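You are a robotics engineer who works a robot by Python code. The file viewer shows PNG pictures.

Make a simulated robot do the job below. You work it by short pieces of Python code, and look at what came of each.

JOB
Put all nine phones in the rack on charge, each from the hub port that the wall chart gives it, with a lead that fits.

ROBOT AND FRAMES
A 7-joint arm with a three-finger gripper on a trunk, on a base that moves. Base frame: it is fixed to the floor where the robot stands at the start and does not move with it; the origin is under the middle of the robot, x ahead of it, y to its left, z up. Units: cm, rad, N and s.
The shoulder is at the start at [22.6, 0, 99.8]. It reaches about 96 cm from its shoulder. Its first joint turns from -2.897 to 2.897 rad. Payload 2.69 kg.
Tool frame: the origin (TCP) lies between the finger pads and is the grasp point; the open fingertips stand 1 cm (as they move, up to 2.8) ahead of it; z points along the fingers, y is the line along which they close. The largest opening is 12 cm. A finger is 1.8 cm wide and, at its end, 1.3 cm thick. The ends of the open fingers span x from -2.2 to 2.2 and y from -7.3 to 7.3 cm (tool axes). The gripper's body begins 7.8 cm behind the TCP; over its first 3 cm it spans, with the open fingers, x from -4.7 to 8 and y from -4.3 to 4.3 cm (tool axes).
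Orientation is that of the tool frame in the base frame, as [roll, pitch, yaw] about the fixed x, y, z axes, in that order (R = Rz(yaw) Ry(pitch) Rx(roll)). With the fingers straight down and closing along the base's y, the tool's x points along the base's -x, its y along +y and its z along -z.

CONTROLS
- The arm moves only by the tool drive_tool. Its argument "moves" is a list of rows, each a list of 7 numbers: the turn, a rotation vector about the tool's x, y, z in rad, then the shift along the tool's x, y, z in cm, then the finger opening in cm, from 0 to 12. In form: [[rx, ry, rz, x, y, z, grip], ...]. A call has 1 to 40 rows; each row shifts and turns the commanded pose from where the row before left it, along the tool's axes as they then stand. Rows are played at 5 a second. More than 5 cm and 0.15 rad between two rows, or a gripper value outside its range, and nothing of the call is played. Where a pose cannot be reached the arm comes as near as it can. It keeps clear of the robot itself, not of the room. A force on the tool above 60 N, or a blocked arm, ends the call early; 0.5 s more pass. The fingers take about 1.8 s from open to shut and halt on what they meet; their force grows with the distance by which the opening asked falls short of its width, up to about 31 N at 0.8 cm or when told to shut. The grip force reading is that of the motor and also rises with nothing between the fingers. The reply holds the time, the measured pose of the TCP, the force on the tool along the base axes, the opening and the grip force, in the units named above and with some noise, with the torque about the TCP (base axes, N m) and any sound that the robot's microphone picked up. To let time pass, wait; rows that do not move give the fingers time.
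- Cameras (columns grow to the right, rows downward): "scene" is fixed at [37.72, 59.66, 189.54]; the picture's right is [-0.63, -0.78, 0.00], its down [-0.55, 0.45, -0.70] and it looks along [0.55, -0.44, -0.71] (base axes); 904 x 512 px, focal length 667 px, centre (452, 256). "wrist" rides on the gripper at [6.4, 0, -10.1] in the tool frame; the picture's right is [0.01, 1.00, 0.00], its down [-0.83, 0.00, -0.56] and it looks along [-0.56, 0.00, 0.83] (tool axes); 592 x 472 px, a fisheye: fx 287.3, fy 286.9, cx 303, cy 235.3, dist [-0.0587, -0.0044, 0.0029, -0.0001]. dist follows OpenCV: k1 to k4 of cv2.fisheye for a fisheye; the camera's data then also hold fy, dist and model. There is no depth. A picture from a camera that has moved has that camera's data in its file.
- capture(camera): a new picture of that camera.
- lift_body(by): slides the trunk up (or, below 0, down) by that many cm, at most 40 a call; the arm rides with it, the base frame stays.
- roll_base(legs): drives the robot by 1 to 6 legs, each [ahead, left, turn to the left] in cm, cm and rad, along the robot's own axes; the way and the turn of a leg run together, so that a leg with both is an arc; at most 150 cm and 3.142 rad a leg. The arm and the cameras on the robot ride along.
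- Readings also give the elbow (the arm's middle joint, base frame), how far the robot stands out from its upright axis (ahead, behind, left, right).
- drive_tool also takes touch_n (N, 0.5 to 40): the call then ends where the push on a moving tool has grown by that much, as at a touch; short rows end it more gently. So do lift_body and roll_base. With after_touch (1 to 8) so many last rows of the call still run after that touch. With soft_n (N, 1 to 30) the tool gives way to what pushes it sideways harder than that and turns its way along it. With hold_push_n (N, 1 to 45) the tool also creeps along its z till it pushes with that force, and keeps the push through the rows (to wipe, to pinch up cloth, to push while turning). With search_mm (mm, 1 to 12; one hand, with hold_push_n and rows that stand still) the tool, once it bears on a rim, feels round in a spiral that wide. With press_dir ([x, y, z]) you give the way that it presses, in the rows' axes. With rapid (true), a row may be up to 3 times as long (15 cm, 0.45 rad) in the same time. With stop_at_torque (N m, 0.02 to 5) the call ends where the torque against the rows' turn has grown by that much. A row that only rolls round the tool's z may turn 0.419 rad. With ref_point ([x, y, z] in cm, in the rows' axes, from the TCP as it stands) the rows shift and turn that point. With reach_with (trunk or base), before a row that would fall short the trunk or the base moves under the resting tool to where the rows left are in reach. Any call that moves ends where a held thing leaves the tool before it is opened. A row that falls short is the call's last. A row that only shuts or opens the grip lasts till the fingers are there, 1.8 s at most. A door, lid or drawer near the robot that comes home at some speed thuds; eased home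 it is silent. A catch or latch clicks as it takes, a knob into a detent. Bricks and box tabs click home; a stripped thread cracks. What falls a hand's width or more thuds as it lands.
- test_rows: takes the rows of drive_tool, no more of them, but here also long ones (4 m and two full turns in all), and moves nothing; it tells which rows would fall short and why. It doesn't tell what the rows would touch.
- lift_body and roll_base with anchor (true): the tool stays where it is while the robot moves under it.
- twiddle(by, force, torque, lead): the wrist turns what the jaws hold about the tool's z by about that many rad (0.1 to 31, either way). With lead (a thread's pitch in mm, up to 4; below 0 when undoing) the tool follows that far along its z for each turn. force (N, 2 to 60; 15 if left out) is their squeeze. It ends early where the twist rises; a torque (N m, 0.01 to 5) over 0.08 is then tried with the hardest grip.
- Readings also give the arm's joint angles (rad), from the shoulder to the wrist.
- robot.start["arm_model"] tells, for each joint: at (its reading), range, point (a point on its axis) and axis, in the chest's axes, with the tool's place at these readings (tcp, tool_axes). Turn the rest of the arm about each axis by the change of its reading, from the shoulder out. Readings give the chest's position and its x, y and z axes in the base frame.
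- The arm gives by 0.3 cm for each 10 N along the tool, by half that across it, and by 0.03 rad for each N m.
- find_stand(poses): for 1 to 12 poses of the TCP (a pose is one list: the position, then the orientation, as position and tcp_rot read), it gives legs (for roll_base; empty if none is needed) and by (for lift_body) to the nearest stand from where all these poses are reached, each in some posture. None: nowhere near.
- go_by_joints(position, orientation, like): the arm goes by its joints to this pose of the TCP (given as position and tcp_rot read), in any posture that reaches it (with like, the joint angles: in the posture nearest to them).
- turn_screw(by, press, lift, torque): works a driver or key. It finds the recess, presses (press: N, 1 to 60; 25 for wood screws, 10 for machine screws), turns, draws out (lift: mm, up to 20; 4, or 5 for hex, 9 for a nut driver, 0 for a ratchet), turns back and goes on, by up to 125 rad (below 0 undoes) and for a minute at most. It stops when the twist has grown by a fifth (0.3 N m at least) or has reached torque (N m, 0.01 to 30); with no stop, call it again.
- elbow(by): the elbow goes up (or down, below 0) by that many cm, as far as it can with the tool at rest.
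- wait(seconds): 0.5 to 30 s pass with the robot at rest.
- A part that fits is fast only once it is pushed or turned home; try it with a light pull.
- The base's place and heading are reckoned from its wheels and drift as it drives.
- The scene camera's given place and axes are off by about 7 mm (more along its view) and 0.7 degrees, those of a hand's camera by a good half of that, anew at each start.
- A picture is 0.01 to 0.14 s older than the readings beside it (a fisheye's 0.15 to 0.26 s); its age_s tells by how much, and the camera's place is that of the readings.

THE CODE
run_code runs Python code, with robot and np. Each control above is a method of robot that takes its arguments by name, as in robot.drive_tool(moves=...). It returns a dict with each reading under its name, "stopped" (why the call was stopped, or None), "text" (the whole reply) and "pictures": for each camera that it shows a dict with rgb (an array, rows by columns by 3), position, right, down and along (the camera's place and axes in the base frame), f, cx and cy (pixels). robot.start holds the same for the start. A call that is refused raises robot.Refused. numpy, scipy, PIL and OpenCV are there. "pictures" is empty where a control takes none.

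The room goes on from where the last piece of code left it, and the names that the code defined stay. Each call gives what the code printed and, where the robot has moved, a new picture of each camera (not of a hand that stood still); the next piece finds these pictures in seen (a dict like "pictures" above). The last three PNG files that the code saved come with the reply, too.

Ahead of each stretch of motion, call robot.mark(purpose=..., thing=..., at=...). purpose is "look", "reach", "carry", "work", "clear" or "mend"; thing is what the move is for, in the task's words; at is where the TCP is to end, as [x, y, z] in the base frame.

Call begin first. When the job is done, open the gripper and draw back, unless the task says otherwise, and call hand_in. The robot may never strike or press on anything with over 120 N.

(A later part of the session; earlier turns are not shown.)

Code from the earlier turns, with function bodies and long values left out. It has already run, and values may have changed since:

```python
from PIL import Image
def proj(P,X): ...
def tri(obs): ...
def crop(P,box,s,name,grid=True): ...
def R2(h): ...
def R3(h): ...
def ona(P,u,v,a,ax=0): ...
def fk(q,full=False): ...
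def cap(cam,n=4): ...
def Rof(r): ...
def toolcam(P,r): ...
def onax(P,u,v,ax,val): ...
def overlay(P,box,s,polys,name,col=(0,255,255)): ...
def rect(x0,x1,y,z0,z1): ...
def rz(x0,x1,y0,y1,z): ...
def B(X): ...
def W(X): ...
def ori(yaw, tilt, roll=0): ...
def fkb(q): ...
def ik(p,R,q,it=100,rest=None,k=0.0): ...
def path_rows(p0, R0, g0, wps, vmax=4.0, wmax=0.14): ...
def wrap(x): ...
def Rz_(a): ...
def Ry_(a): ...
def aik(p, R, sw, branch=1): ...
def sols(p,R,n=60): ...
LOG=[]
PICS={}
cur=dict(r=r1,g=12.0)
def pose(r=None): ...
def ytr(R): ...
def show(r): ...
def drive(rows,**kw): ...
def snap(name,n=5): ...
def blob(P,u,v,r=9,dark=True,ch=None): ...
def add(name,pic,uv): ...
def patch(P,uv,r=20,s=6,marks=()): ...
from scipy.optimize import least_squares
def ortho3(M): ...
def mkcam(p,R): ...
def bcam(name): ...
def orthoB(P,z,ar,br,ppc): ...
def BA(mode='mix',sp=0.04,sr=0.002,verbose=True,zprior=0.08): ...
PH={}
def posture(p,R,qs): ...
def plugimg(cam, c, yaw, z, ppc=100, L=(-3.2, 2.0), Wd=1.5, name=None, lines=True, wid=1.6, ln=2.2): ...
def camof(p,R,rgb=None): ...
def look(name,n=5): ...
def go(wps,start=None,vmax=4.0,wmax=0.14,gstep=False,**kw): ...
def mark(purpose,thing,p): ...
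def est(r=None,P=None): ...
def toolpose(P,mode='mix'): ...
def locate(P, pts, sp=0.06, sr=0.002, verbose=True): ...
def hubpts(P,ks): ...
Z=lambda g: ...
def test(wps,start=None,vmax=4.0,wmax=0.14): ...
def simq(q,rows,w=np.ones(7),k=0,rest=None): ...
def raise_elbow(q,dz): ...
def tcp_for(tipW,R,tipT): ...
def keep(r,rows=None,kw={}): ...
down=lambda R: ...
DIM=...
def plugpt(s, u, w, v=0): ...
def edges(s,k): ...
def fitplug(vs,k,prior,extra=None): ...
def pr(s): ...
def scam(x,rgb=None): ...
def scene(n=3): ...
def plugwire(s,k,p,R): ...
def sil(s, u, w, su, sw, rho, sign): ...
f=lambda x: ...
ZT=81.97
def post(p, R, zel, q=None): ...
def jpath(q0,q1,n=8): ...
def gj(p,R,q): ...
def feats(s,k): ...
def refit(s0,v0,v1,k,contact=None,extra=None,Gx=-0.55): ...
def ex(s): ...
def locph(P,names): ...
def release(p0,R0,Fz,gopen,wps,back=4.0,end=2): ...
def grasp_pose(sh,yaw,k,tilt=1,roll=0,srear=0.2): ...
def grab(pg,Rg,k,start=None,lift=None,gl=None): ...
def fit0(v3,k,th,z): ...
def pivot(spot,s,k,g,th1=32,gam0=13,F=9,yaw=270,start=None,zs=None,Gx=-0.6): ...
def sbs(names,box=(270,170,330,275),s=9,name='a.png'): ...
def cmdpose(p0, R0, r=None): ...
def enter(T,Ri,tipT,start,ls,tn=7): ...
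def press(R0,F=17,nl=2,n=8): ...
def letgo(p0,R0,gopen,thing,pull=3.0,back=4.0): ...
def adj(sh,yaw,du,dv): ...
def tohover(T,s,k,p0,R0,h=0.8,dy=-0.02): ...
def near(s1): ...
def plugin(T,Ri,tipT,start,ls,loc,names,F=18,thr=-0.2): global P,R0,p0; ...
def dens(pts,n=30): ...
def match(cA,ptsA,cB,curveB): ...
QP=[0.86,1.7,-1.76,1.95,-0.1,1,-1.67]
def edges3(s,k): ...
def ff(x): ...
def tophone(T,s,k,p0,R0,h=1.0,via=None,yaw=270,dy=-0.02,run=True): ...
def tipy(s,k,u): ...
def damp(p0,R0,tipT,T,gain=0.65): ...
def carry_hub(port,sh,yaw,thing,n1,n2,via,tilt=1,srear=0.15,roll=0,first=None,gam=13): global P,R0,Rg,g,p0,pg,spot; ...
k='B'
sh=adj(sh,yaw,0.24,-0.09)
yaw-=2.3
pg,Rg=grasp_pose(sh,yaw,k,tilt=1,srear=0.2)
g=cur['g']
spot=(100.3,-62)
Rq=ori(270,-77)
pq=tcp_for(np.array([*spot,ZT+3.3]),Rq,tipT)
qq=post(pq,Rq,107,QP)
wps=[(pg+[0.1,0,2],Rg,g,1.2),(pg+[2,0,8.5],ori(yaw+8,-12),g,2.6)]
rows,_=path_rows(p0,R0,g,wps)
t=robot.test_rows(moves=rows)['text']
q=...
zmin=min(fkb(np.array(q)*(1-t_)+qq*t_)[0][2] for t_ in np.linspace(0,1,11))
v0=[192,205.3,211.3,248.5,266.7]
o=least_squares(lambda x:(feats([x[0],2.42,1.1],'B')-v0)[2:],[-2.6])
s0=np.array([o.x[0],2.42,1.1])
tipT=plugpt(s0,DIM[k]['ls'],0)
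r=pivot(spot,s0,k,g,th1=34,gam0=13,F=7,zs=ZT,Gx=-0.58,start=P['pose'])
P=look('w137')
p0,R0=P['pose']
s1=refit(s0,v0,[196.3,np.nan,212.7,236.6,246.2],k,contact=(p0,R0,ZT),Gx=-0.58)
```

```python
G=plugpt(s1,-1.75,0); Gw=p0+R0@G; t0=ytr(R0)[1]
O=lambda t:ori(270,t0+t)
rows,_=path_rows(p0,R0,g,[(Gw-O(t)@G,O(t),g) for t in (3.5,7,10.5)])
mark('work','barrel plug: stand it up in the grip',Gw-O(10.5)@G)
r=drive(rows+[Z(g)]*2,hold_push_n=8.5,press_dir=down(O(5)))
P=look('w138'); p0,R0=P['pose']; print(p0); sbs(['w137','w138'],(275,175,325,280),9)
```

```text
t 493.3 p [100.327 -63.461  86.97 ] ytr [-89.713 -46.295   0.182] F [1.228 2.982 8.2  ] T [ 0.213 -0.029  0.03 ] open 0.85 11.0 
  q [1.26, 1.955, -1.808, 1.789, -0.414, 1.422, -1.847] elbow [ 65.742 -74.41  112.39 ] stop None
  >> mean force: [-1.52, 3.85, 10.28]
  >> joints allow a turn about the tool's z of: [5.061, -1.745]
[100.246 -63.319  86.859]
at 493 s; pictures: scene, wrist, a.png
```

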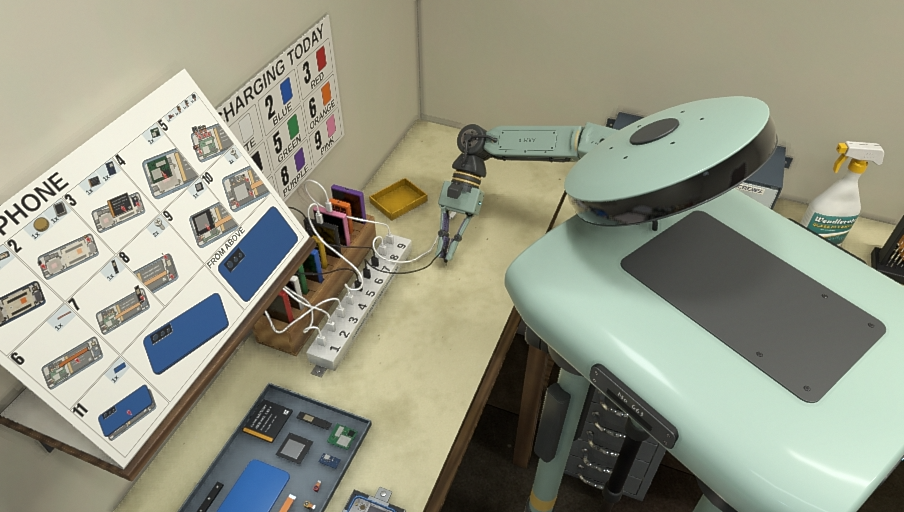

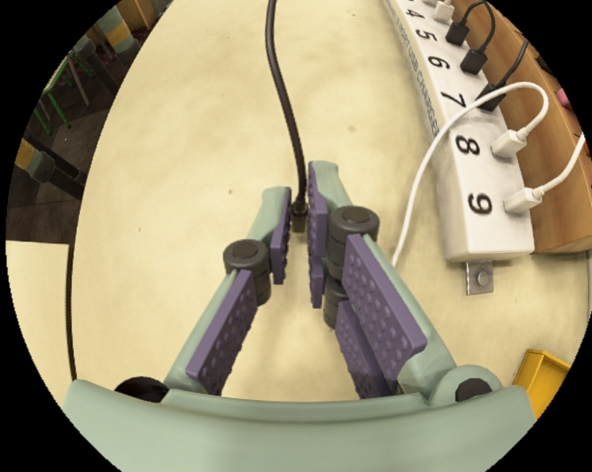

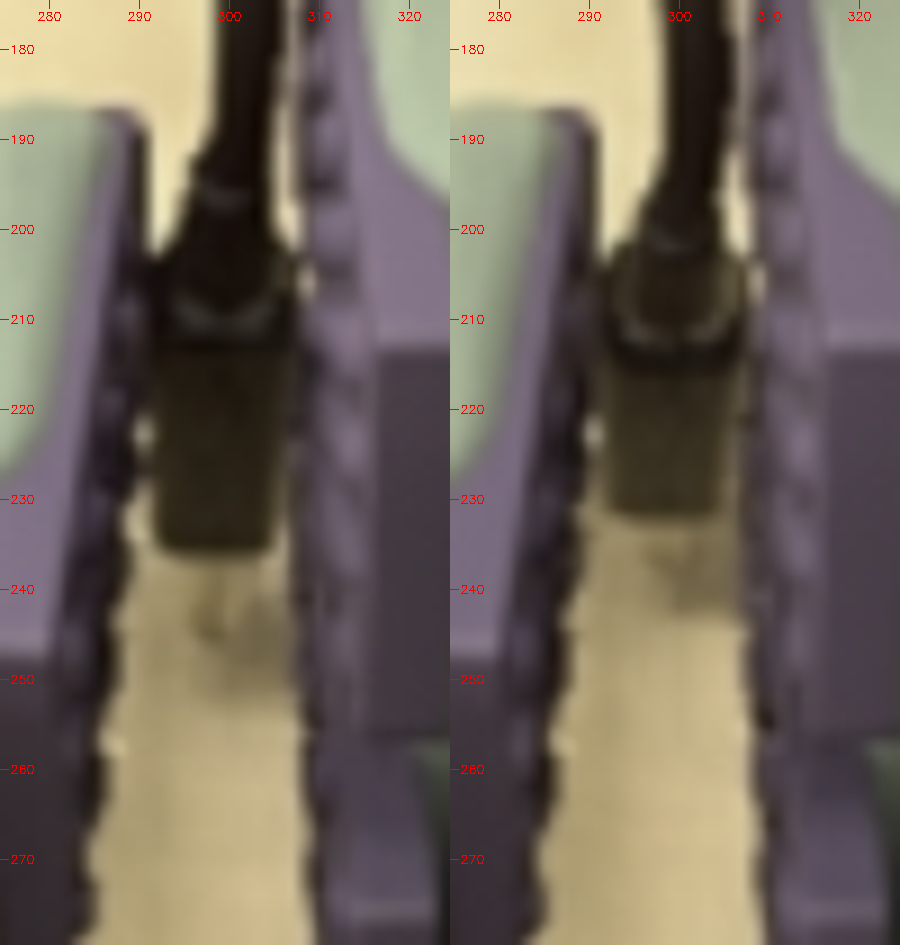

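```python
s1=refit(s0,v0,[201.7,np.nan,214.5,232.3,237.7],k,contact=(p0,R0,ZT),Gx=-0.58)
T=PH['orange']
mark('carry','port 6 lead to the orange phone',tcp_for(T,ori(270,-(90-s1[2])),plugpt(s1,1.4,0)))
tipT,Ri=tophone(T,s1,k,p0,R0,h=1.0,via=[np.array([103.5,-61.5,95.]),np.array([112,-60,102.5]),np.array([119.5,-58.3,101.5])])
P=look('w139'); p0,R0=P['pose']; print(p0+R0@tipT-T,proj(P['cam'],T))
overlay(P['cam'],(240,170,380,410),5,[[PH[n]] for n in PH]+plugwire(s1,k,p0,R0),'b.png'); sbs(['w138','w139'],(275,175,325,280),9)
```

```text
plug [-1.757  3.254 35.399] res [ 0.483 -0.247 -0.661  0.531  1.476 -0.889 -0.684] slip [ 0.295  0.    -0.178] corner above shoulder -0.02 off axis 0.73
18 every row is in reach [ 0.574  1.958 -1.774  0.932 -0.185  1.757 -1.611]
t 497.4 p [122.569 -58.753 102.97 ] ytr [-90.251 -53.858  -0.054] F [0.284 0.299 0.4  ] T [-0.005 -0.009  0.   ] open 0.85 11.8 
  q [0.588, 1.878, -1.606, 0.942, -0.344, 1.772, -1.527] elbow [ 87.917 -69.698 110.29 ] stop None
  >> mean force: [0.14, 0.4, -0.68]
  >> joints allow a turn about the tool's z of: [4.712, -1.745]
[0.049 0.117 1.064] [298.452 243.74 ]
at 497 s; pictures: scene, wrist, b.png, a.png
```

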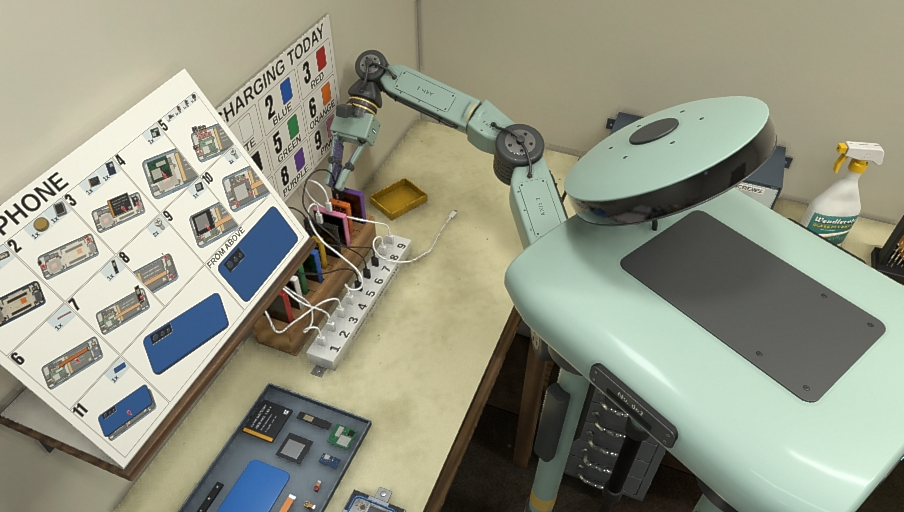

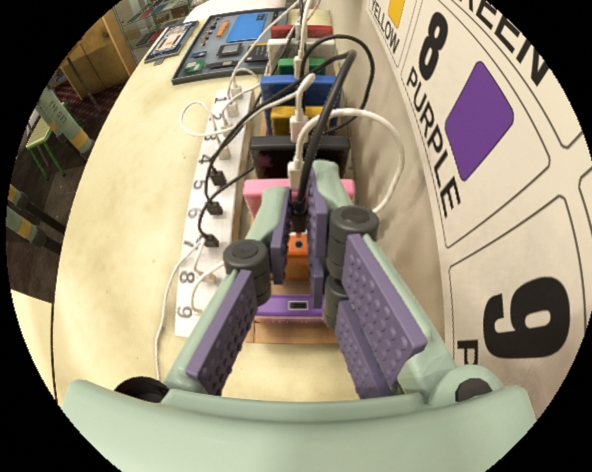

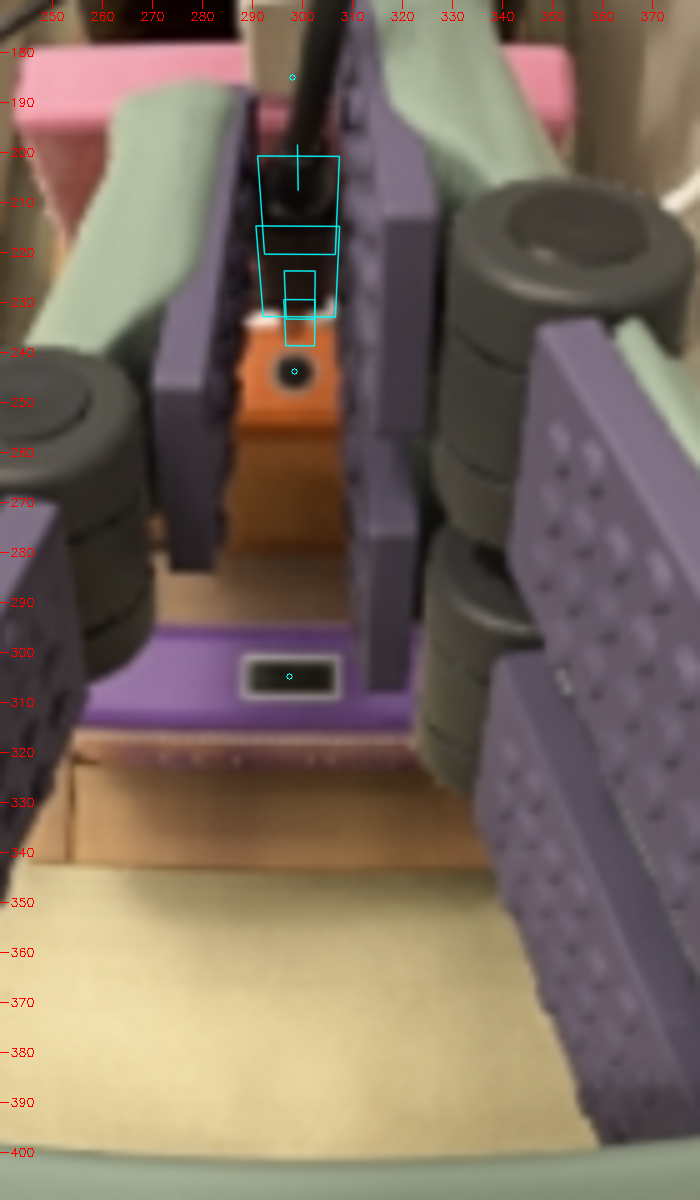

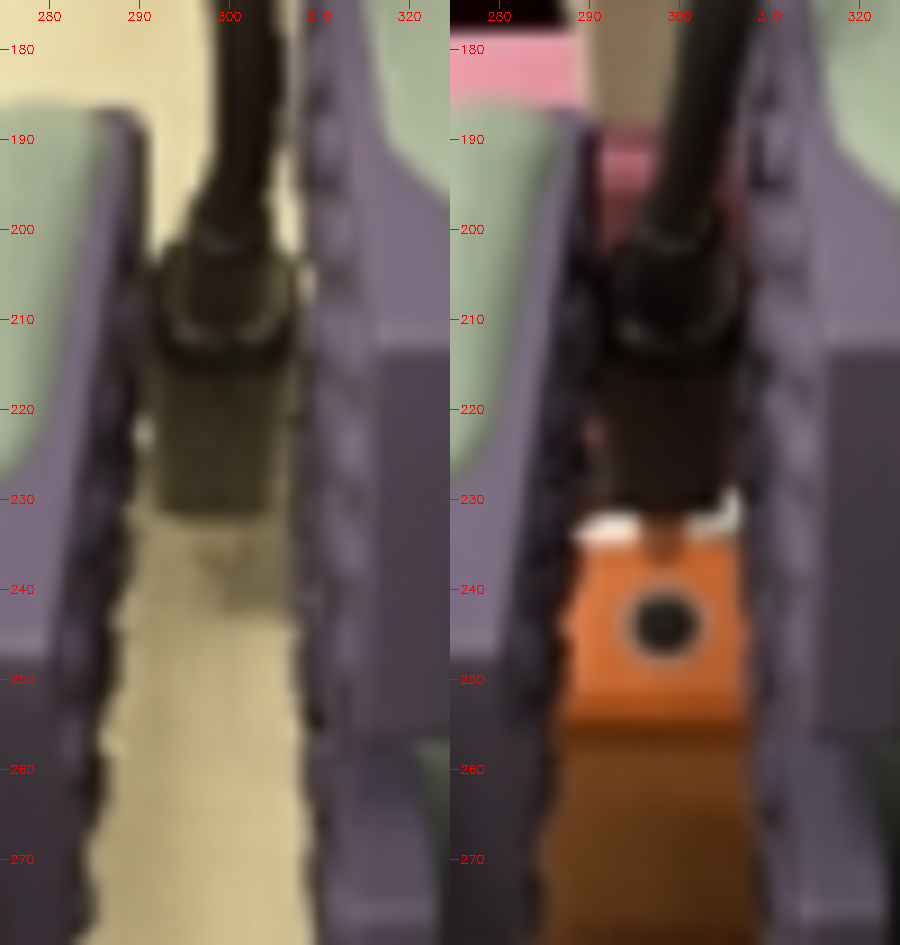

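```python
s2=refit(s0,v0,[201.5,np.nan,214.5,231.8,237.4],k,extra=near(s1),Gx=-0.58)
p0,R0=locate(P,[(T,np.array([298.3,244.2]),0.2),(PH['purple'],blob(P,297.7,305,12),0.4)],sp=0.1)
tipT=plugpt(s2,DIM[k]['ls'],0)+[0,tipy(s2,k,298.2),0]; Ri=ori(270,-(90-s2[2])); print(tipT,p0+R0@tipT-T)
mark('work','port 6 lead into the orange phone',tcp_for(T-[0,0,1.4],Ri,tipT))
enter(T,Ri,tipT,damp(p0,R0,tipT,T),1.4,tn=6)
P=look('w140'); p0,R0=locph(P,['purple']); print(p0+R0@tipT-T); sbs(['w139','w140'],(275,175,325,280),9)
```

```text
plug [-1.755  3.284 35.584] res [ 0.571 -0.614 -0.128  0.206  1.47  -0.762 -0.014  0.431] slip [ 0.294  0.    -0.152] corner above shoulder -0.01 off axis 0.76
locate d [-0.004  0.017  0.03 ] [ 0.005 -0.009 -0.06 ] px [ 0.179 -0.029 -0.904  0.087] 
  pose [122.638 -58.757 103.096] [-90.234 -53.941  -0.068]
[-2.913 -0.073  4.113] [-0.006  0.166  1.098]
t 501.5 p [122.698 -58.952 101.1  ] ytr [-90.064 -54.546  -0.186] F [ 0.855  0.09  -0.7  ] T [-0.004  0.014 -0.02 ] open 0.85 11.4 
  q [0.602, 1.843, -1.607, 0.972, -0.361, 1.747, -1.541] elbow [ 87.784 -70.359 109.14 ] stop stopped in row 18: the force on the tool changed by as much as was asked; the commanded pose now lies on the row's line, as far along as the tool got
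  >> joints allow a turn about the tool's z of: [4.887, -1.745]
  >> stopped in row 18: the force on the tool changed by as much as was asked; the commanded pose now lies on the row's line, as far along as the tool got
locate d [-0.049  0.016  0.003] [ 0.001  0.004 -0.002] px [-0.021 -0.007] 
  pose [122.588 -58.908 101.062] [-90.104 -54.599  -0.122]
[-0.064  0.07  -0.916]
at 502 s; pictures: scene, wrist, a.png
```

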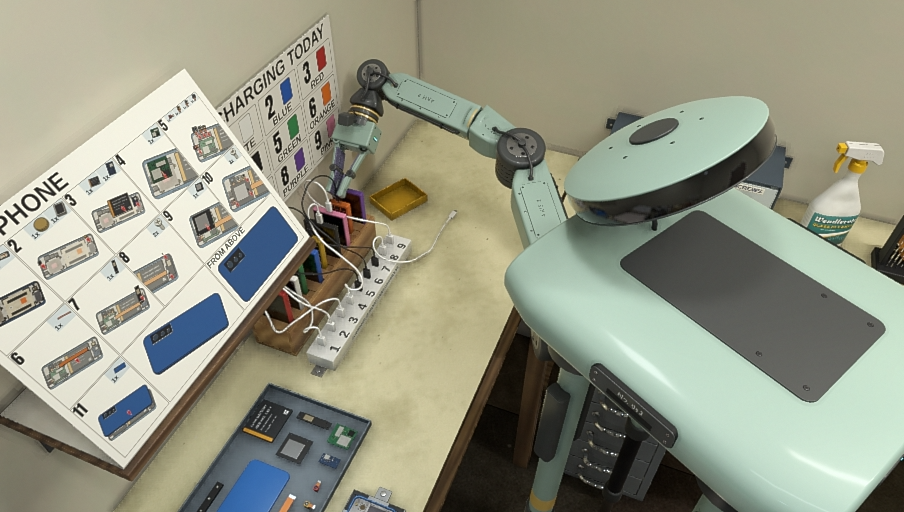

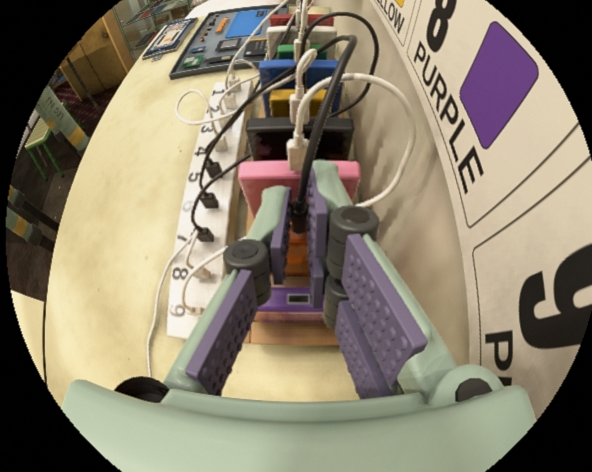

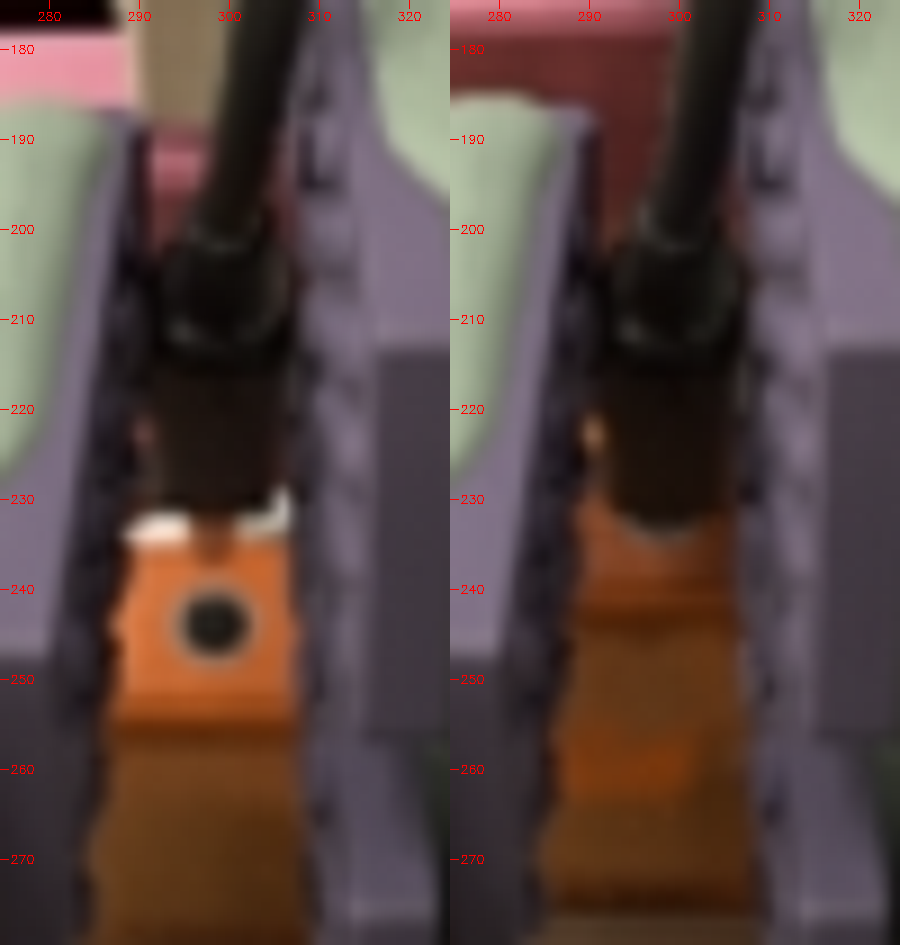

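```python
r=press(R0,16,nl=0,n=8); snapped='snap' in r['text']
P=look('w141'); p0,R0=locph(P,['purple']); print(p0+R0@tipT-T); sbs(['w140','w141'],(275,175,325,280),9)
S=scene(5); sh=(104.9,-79.3); yaw=266
Image.fromarray(np.hstack([plugimg(c_,sh,yaw,ZT+0.6,wid=1.19,ln=2.22,Wd=1.6,ppc=90) for c_ in (S,PICS['w134']['cam'],PICS['w135']['cam'])])).save('b.png')
```

```text
t 508.1 p [122.65  -59.017 100.5  ] ytr [-89.904 -54.834   0.35 ] F [ 0.76 -0.89 15.2 ] T [ 0.195 -0.041 -0.01 ] open 0.85 10.9 
  q [0.606, 1.831, -1.604, 0.979, -0.368, 1.738, -1.552] elbow [ 87.701 -70.323 108.96 ] stop None
  >> mean force: [-0.2, -1.07, 16.0]
  >> joints allow a turn about the tool's z of: [4.887, -1.745]
  >> heard: snap
locate d [-0.008  0.025  0.004] [ 0.001  0.    -0.   ] px [-0.003 -0.011] 
  pose [122.567 -58.911 100.508] [-89.98  -54.851   0.37 ]
[-0.048  0.087 -1.464]
at 508 s; pictures: scene, wrist, a.png, b.png
```

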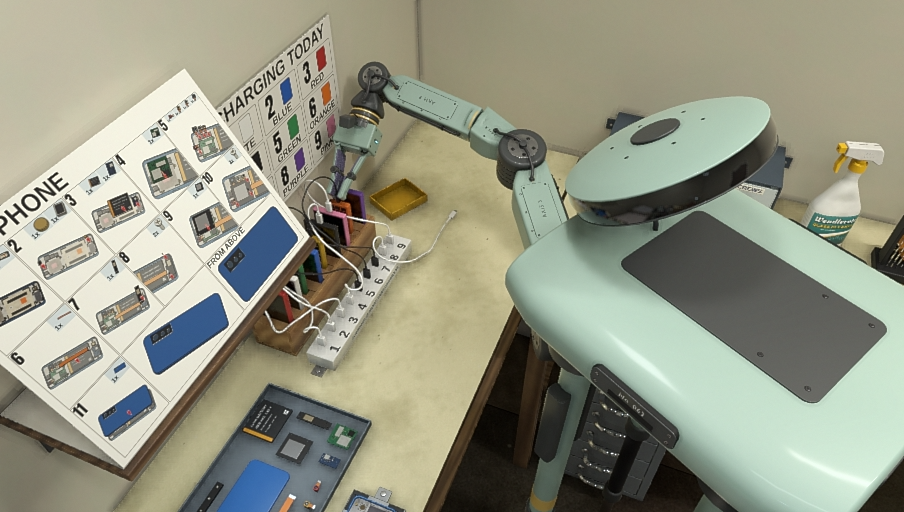

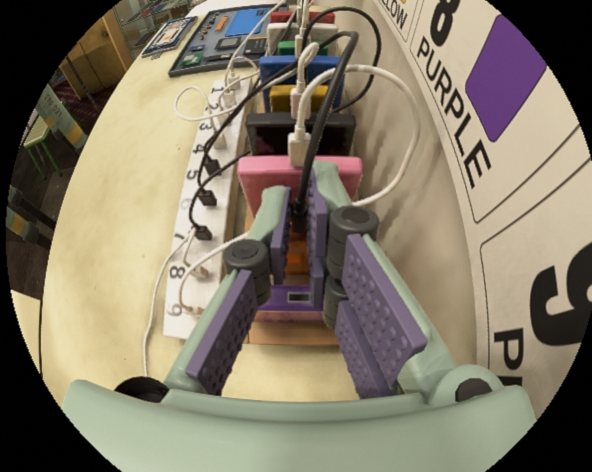

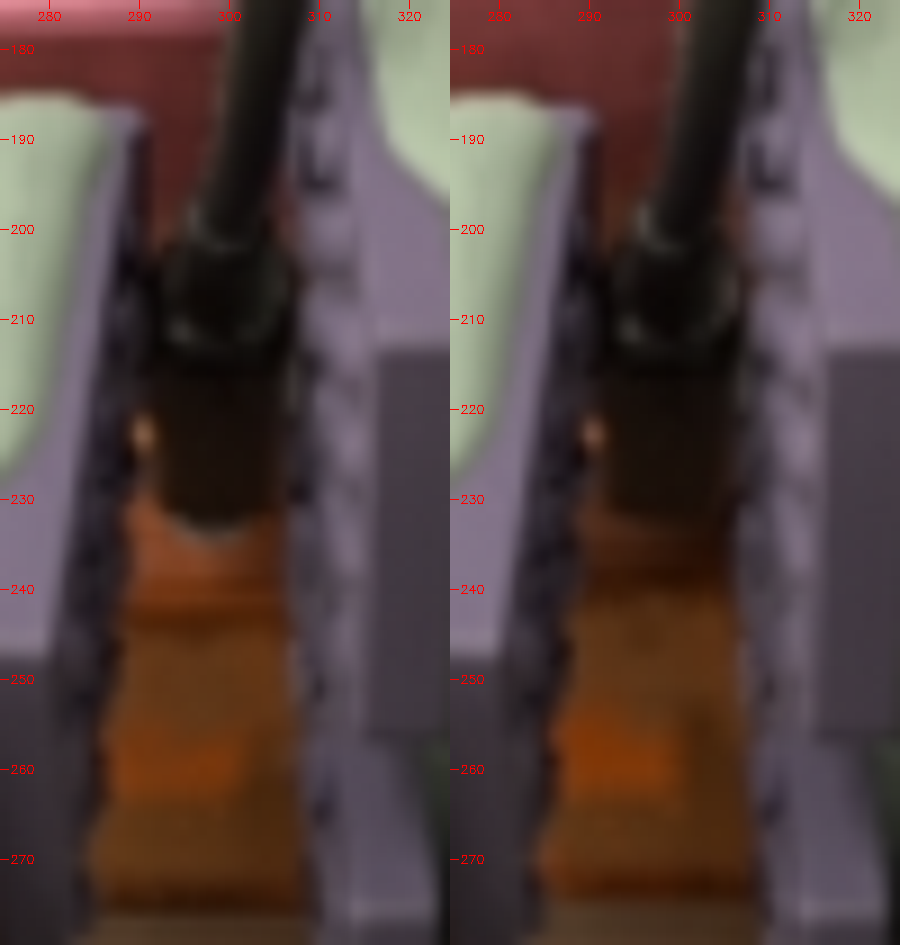

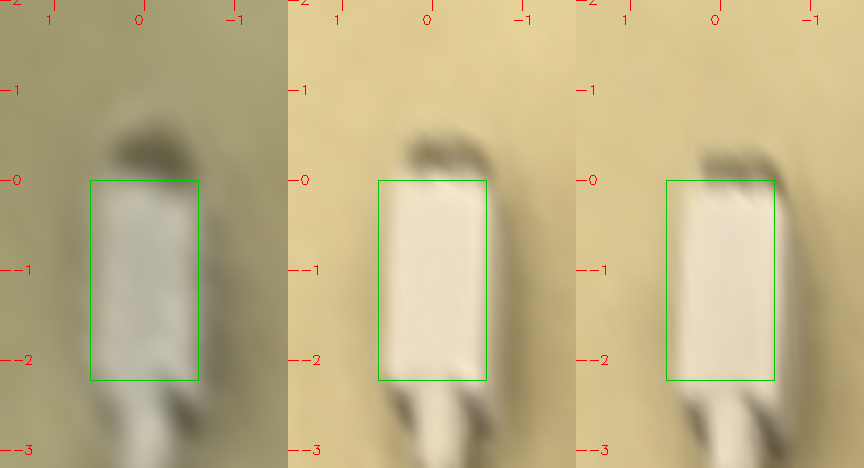

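```python
k='C'; sh=(104.85,-79.3); yaw=266
pg,Rg=grasp_pose(sh,yaw,k,tilt=1); ph=pg+[0,0,3]
end=p0+[0,0,0.03]-4*R0[:,2]+[0,0,0.5]
wps=[(np.array([116,-68,104.]),ori(269,-40),2.2),(np.array([107,-75,96.]),ori(267,-8),2.2),(ph+[0.3,0,2],Rg,2.2),(ph,Rg,2.2,1.2)]
rows,_=path_rows(p0,R0,2.2,[(end,R0,2.2)]+wps+[(pg,Rg,2.2)]); t=robot.test_rows(moves=rows)['text']; print(t)
if snapped and 'every row' in t:
    end,Re=letgo(p0,R0,2.0,'orange phone lead',pull=0)
    rows,_=path_rows(end,Re,2.0,wps)
    mark('reach','USB-C end of the port 8 lead',ph)
    drive(rows+[Z(2.2)]*2)
    P=look('w142'); plugimg(P['cam'],sh,yaw,ZT+0.6,name='a.png',wid=1.19,ln=2.22); print(P['pose'][0])
```

```text
every row is in reach
t 510.2 p [122.75 -62.21 103.23] ytr [-89.941 -54.546   0.053] F [-0.299  0.284 -0.6  ] T [-0.012  0.019  0.   ] open 2.04 0.1 
  q [0.541, 1.848, -1.593, 0.775, -0.38, 1.888, -1.571] elbow [ 89.687 -69.149 109.69 ] stop None
  >> joints allow a turn about the tool's z of: [4.887, -1.571]
t 512.8 p [105.07 -76.99  87.61] ytr [-93.829   1.203  -0.435] F [-0.102  0.632  0.3  ] T [ 0.028  0.03  -0.03 ] open 2.21 0.0 
  q [1.168, 1.913, -1.571, 1.73, -1.255, 1.527, -1.461] elbow [ 69.134 -74.973 111.74 ] stop None
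  >> mean force: [0.14, -0.01, -0.32]
  >> joints allow a turn about the tool's z of: [4.538, -1.571]
[105.041 -76.999  87.614]
at 513 s; pictures: scene, wrist, a.png
```

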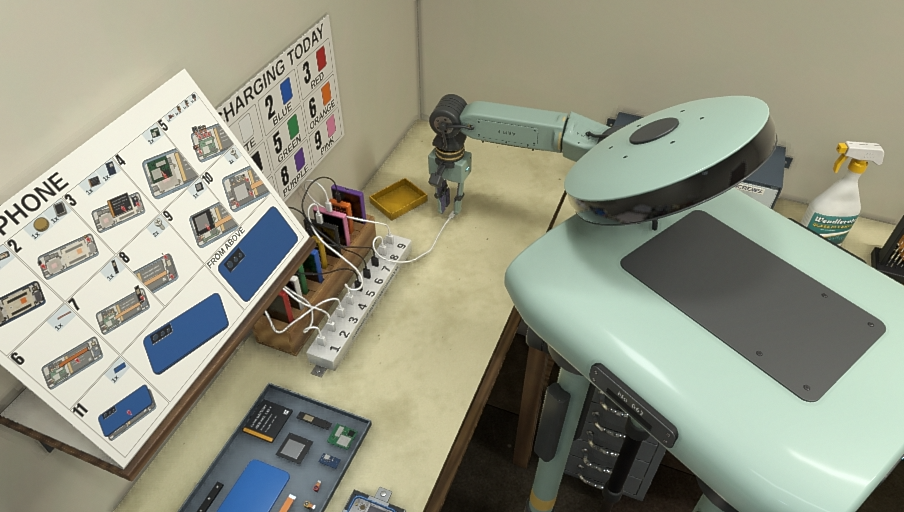

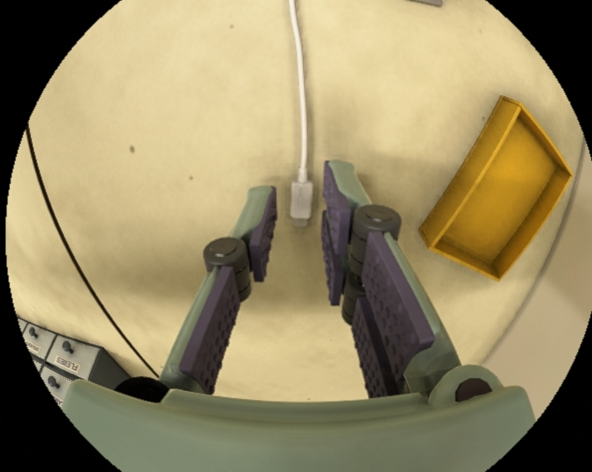

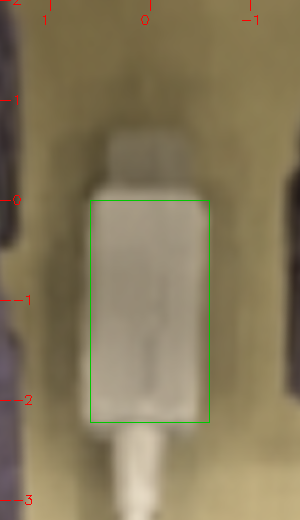

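```python
sh=adj(sh,yaw,0.1,0.02); yaw-=1.7
pg,Rg=grasp_pose(sh,yaw,k,tilt=1,srear=0.27)
mark('reach','USB-C end of the port 8 lead',pg)
r=grab(pg,Rg,k,start=P['pose']); g=cur['g']
P=look('w143'); p0,R0=P['pose']; print(p0,ytr(R0)); zg=p0[2]
spot=(102,-68); Rq=ori(270,-77); tipT=plugpt([-2.45,2.5,1],0.65,0)
pq=tcp_for(np.array([*spot,ZT+3.5]),Rq,tipT); qq=post(pq,Rq,107,QP); print(pq,qq)
wps=[(pg+[0,0.2,2],Rg,g,1.2),(pg+[-1,2,7.5],ori(yaw+2,-12),g,2.6)]
rows,_=path_rows(p0,R0,g,wps); t=robot.test_rows(moves=rows)['text']; q=cur['r']['joint angles']
for p_,R_ in path_rows(p0,R0,g,wps)[1]: q=ik(p_,R_,q)[0]
zmin=min(fkb(np.array(q)*(1-t_)+qq*t_)[0][2] for t_ in np.linspace(0,1,11)); print(t,zmin); jpath(q,qq,4)
if 1.1<r['opening']<1.3 and 'every row' in t and zmin>87.8:
    mark('carry','USB-C end of the port 8 lead',pq)
    r=drive(rows)
    if not r['stopped']: gj(pq,Rq,qq)
    P=look('w144'); sbs(['w143','w144'],(275,175,325,280),9); print(P['pose'][0])
```

```text
t 515.0 p [105.3   -77.132  84.86 ] ytr [-95.653   0.974   0.034] F [ 0.072  0.534 -1.2  ] T [-0.009  0.005  0.04 ] open 1.21 10.4 
  q [1.164, 1.878, -1.611, 1.749, -1.292, 1.482, -1.417] elbow [ 69.424 -75.091 110.61 ] stop None
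  >> mean force: [-0.11, 0.04, -0.01]
  >> joints allow a turn about the tool's z of: [4.538, -1.571]
[105.274 -77.04   84.81 ] [-95.598   1.026   0.027]
[102.    -69.75   89.055] [ 1.049  1.824 -2.089  1.288  0.029  1.856 -2.078]
every row is in reach 88.29375647540238
    [104.115 -74.878  92.208] [-94. -12.   0.] wrist [104. -80. 115.] elb [ 68. -75. 111.]
    [102.324 -71.9    89.369] [-89. -30.  -6.] wrist [105. -83. 110.] elb [ 69. -75. 110.]
    [101.365 -69.785  88.348] [-86. -47.  -7.] wrist [105. -87. 104.] elb [ 71. -76. 109.]
    [101.325 -69.006  88.453] [-86. -63.  -5.] wrist [104. -90.  99.] elb [ 72. -76. 108.]
    [102.    -69.75   89.055] [-90. -77.   0.] wrist [102. -93.  94.] elb [ 73. -76. 107.]
t 516.5 p [104.126 -74.882  92.37 ] ytr [-93.633 -11.803   0.201] F [ 0.023  0.447 -0.3  ] T [-0.027 -0.008  0.04 ] open 1.21 10.5 
  q [1.196, 1.883, -1.461, 1.637, -1.044, 1.642, -1.527] elbow [ 67.941 -75.011 111.39 ] stop None
  >> joints allow a turn about the tool's z of: [4.712, -1.571]
t 518.4 p [102.027 -69.777  88.97 ] ytr [-90.026 -77.064  -0.187] F [-0.178  0.905  0.   ] T [-0.009  0.005 -0.01 ] open 1.21 10.2 
  q [1.084, 1.766, -1.99, 1.292, -0.038, 1.855, -2.002] elbow [ 71.854 -76.075 105.35 ] stop None
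[102.019 -69.752  89.143]
at 518 s; pictures: scene, wrist, a.png
```

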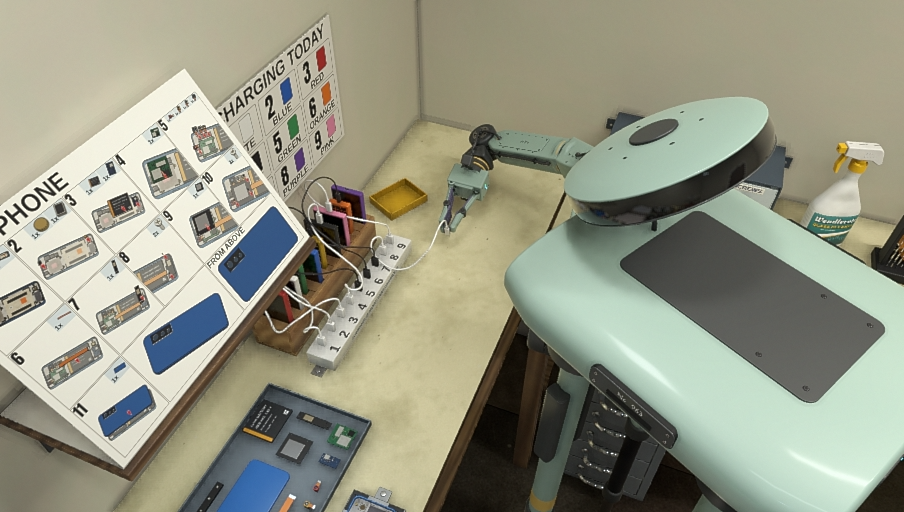

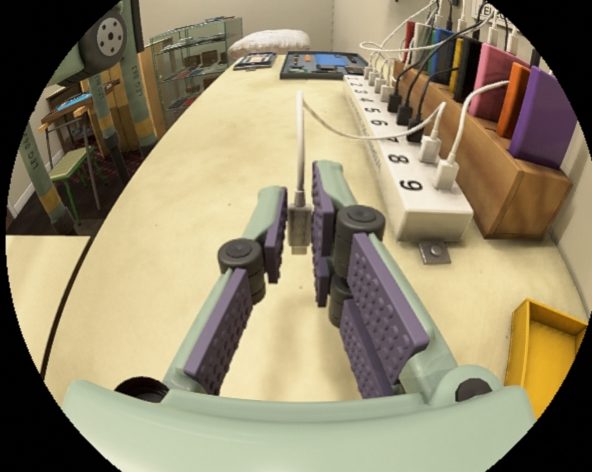

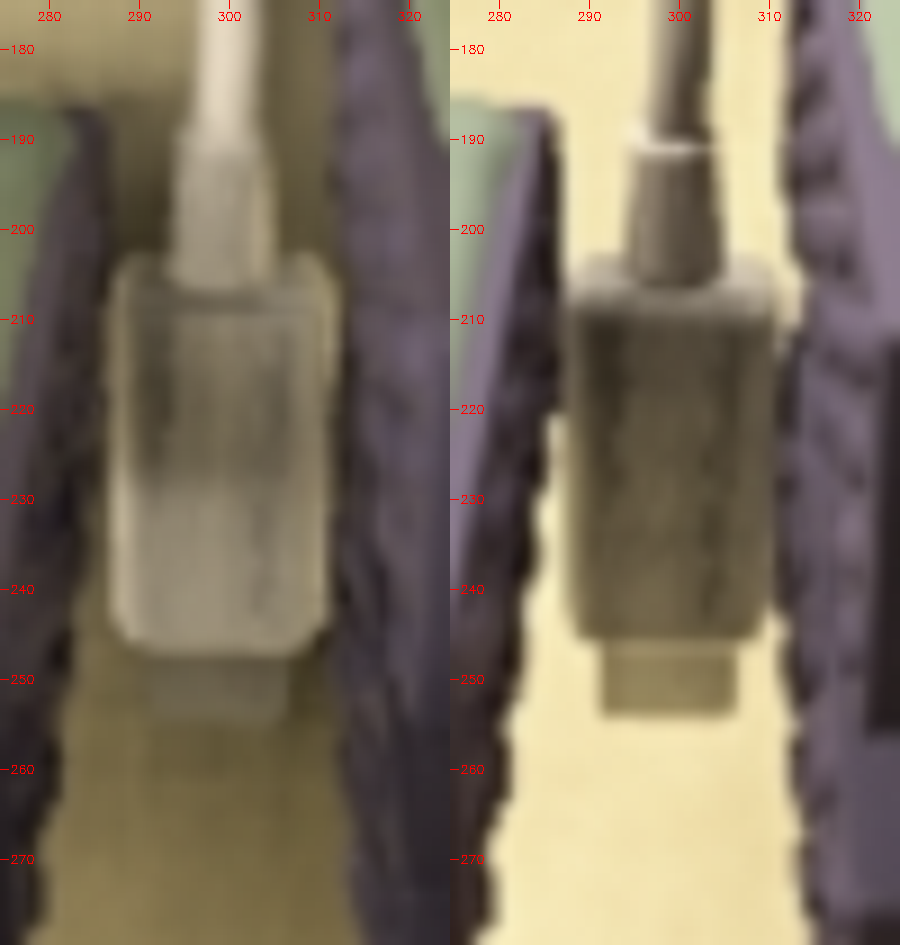

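```python
v0=[191,202.8,209.5,246.1,254.2]; s0=fit0([v0[1],v0[3],v0[4]],k,1.0,2.54); tipT=plugpt(s0,0.65,0)
mark('work','USB-C plug: stand it up in the grip',tcp_for(np.array([*spot,ZT]),ori(270,-59),tipT))
r=pivot(spot,s0,k,g,th1=31,F=8,zs=ZT,Gx=-0.56,start=P['pose'])
P=look('w145'); p0,R0=P['pose']; print(p0); sbs(['w144','w145'],(275,175,325,280),9)
```

```text
plug0 [-2.323  2.535  0.928] [ 0.521 -0.355 -0.259 -0.105 -0.103]
t 519.5 p [102.138 -69.805  85.72 ] ytr [-90.036 -77.182   0.325] F [-0.25   0.371  0.7  ] T [-0.006 -0.031 -0.01 ] open 1.21 10.0 
  q [1.07, 1.709, -2.023, 1.271, -0.082, 1.84, -2.053] elbow [ 72.225 -76.618 103.49 ] stop None
  >> joints allow a turn about the tool's z of: [5.411, -1.396]
t 522.7 p [102.172 -69.847  85.84 ] ytr [-89.725 -59.417   0.221] F [1.42  1.494 6.9  ] T [ 0.2   -0.113  0.02 ] open 1.21 10.9 
  q [1.105, 1.857, -1.991, 1.403, -0.244, 1.67, -2.046] elbow [ 70.871 -75.68  108.89 ] stop None
  >> mean force: [-1.57, 2.16, 9.34]
  >> joints allow a turn about the tool's z of: [5.411, -1.396]
[102.099 -69.843  85.815]
at 523 s; pictures: scene, wrist, a.png
```

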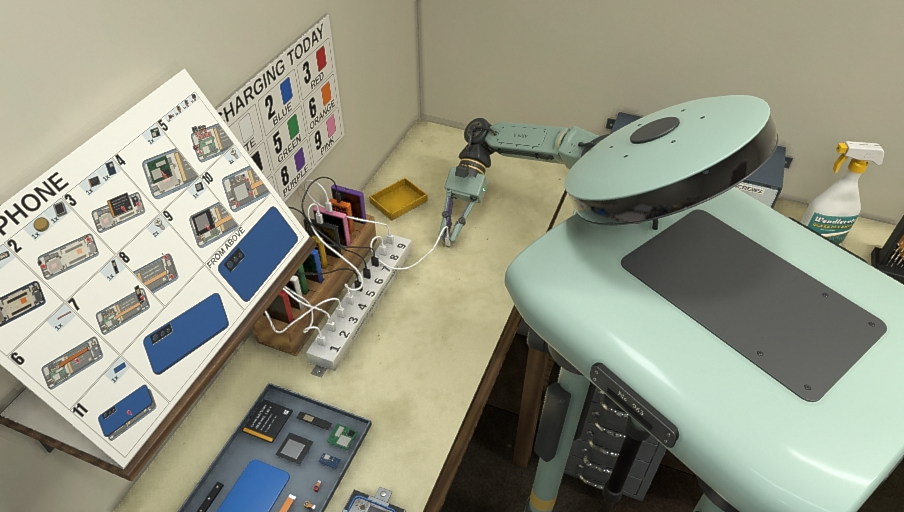

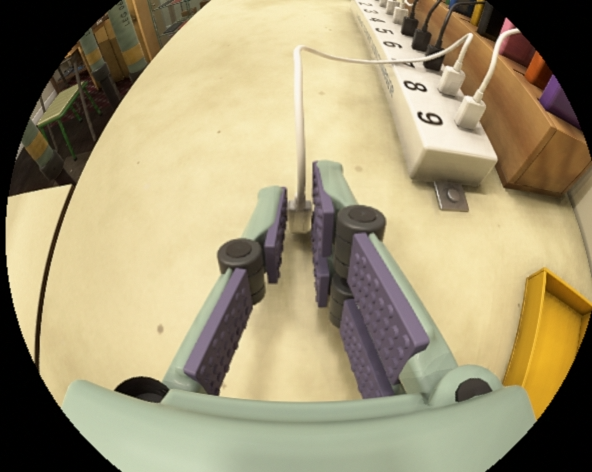

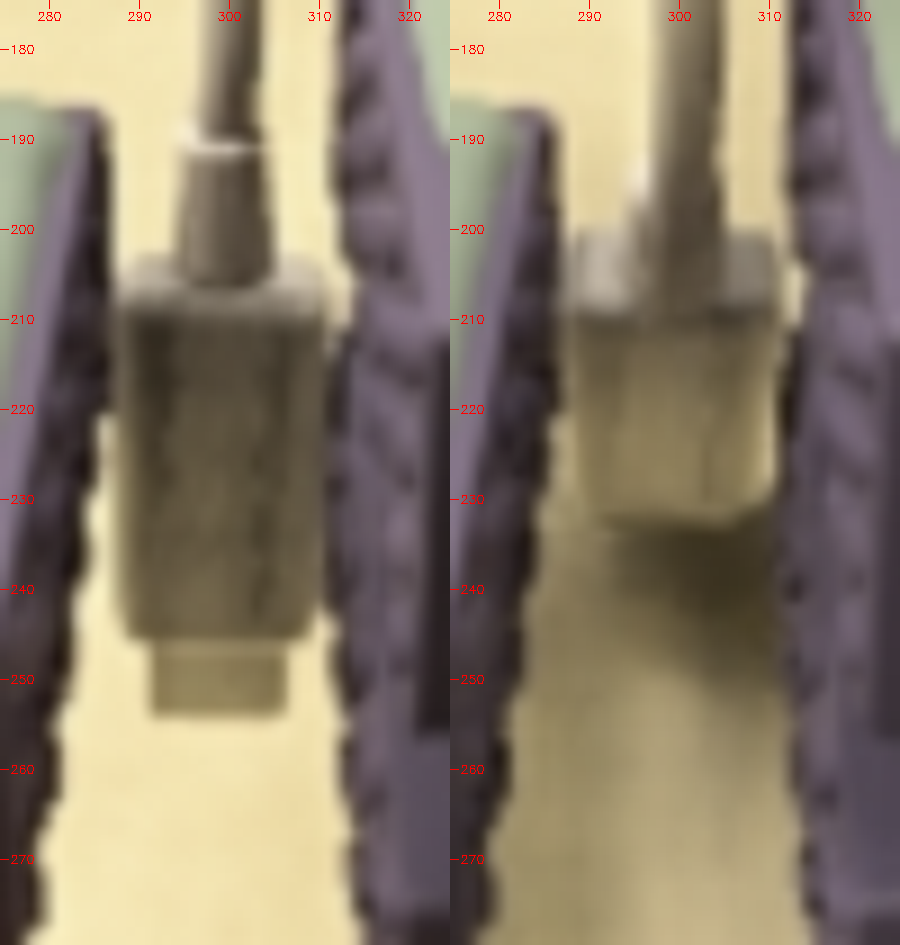

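```python
import inspect
print(k,s0,v0,p0,ytr(R0))
s1=refit(s0,v0,[np.nan,200,210.5,231.6,233.3],k,contact=(p0,R0,ZT),Gx=-0.56)
print(s1)
```

```text
C [-2.323  2.535  0.928] [191, 202.8, 209.5, 246.1, 254.2] [102.099 -69.843  85.815] [-89.722 -59.383   0.195]
plug [-1.799  3.348 31.881] res [-0.608  1.296 -1.     0.824  1.294 -0.447 -0.675] slip [ 0.259  0.    -0.089] corner above shoulder 0.02 off axis 0.79
[-1.799  3.348 31.881]
at 523 s; pictures: none, as the robot has not moved
```

```python
T=PH['purple']
via=[np.array([105,-67,95.]),np.array([112,-64,102.]),np.array([119.5,-62,101.])]
tipT,Ri=tophone(T,s1,k,p0,R0,h=0.9,via=via,run=False)
print(tipT,ytr(Ri))
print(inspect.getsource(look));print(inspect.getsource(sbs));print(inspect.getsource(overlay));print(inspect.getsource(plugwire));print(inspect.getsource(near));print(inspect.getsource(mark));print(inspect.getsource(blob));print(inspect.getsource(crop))
from PIL import Image
Image.fromarray(PICS['w145']['rgb']).resize((1184,944)).save('a.png')
```

```text
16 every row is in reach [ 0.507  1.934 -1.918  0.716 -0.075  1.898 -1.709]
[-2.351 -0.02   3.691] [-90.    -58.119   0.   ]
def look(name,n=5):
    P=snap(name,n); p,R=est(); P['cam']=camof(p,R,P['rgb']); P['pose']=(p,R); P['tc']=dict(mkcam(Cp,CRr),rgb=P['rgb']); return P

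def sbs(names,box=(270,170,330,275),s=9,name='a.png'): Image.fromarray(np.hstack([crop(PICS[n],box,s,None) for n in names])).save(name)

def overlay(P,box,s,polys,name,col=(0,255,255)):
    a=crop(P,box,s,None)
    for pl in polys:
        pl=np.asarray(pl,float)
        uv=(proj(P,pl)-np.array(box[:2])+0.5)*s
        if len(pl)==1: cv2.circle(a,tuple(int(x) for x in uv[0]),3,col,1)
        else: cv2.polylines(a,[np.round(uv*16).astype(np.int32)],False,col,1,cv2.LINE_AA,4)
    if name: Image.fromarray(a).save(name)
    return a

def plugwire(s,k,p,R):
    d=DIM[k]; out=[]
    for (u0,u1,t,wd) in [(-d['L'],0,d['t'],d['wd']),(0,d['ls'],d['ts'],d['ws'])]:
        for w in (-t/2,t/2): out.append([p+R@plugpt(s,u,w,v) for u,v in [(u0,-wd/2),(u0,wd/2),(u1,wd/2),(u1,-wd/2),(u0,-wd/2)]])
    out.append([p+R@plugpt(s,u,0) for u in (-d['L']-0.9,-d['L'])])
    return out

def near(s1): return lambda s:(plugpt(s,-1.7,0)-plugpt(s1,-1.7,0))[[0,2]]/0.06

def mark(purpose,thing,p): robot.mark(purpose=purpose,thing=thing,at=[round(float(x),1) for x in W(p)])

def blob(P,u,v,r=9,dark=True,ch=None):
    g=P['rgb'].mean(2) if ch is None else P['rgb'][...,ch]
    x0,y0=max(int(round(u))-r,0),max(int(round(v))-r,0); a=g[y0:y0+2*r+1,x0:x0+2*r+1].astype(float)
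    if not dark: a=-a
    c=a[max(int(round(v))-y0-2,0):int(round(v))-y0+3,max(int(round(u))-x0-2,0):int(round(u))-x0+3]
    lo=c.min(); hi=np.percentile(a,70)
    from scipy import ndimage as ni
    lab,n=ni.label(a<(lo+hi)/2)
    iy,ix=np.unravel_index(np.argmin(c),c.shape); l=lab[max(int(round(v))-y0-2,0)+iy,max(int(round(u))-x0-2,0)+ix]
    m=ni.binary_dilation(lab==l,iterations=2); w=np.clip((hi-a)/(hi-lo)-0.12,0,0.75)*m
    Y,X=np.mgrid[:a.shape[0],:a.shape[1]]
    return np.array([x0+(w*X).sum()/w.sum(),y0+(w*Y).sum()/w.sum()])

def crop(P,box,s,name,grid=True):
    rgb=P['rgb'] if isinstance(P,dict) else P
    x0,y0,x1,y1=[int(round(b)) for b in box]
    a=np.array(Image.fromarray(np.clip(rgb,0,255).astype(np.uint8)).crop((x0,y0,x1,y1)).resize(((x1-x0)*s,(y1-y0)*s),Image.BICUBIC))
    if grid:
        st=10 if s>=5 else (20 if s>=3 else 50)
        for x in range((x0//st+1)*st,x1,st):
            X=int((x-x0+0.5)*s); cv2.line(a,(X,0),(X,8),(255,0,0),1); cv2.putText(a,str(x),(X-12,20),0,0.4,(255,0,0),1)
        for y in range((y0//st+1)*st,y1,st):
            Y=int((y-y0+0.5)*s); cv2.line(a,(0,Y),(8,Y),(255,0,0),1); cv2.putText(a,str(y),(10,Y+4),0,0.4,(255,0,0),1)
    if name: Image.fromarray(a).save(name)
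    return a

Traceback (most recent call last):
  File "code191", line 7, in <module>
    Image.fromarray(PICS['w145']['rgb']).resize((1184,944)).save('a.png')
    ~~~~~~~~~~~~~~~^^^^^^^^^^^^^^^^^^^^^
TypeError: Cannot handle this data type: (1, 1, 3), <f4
at 523 s; pictures: scene, wrist
```

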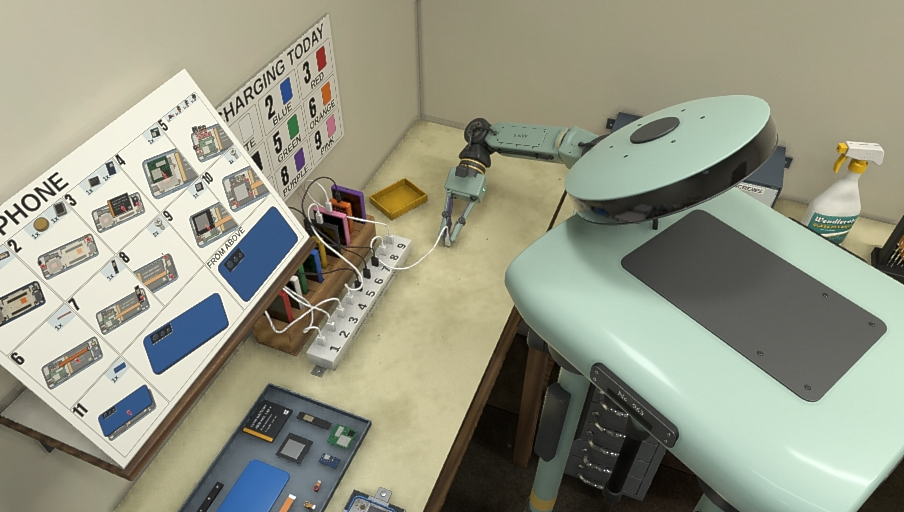

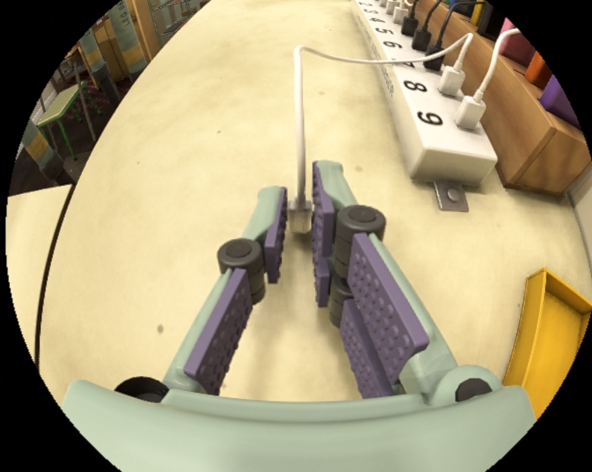

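```python
mark('carry',"port 8 lead's plug to the purple phone",tcp_for(T+[0,0,0.9],Ri,tipT))
tipT,Ri=tophone(T,s1,k,p0,R0,h=0.9,via=via,run=True)
P=look('w146'); p0,R0=P['pose']; print(p0,ytr(R0),cur['r']['wrist_force'],p0+R0@tipT-T)
a=overlay(P['cam'],(262,170,342,290),8,plugwire(s1,k,p0,R0)+[[T],[PH['orange']]],None)
b=crop(P,(262,170,342,290),8,None)
Image.fromarray(np.hstack([a,b])).save('a.png')
sbs(['w145','w146'],box=(275,175,325,280),name='b.png')
print(proj(P['cam'],T))
```

```text
16 every row is in reach [ 0.507  1.934 -1.918  0.716 -0.075  1.898 -1.709]
t 526.4 p [122.711 -62.969 102.55 ] ytr [-89.952 -57.525  -0.018] F [ 0.571 -0.208 -0.6  ] T [-0.017  0.01   0.03 ] open 1.21 10.6 
  q [0.531, 1.861, -1.719, 0.733, -0.257, 1.897, -1.639] elbow [ 89.851 -69.    110.09 ] stop None
  >> mean force: [-0.49, 0.18, -0.02]
  >> joints allow a turn about the tool's z of: [4.887, -1.571]
[122.601 -62.955 102.559] [-89.992 -57.516   0.019] [0.6, 0.1, -0.6] [0.045 0.025 0.746]
[298.327 237.026]
at 526 s; pictures: scene, wrist, a.png, b.png
```

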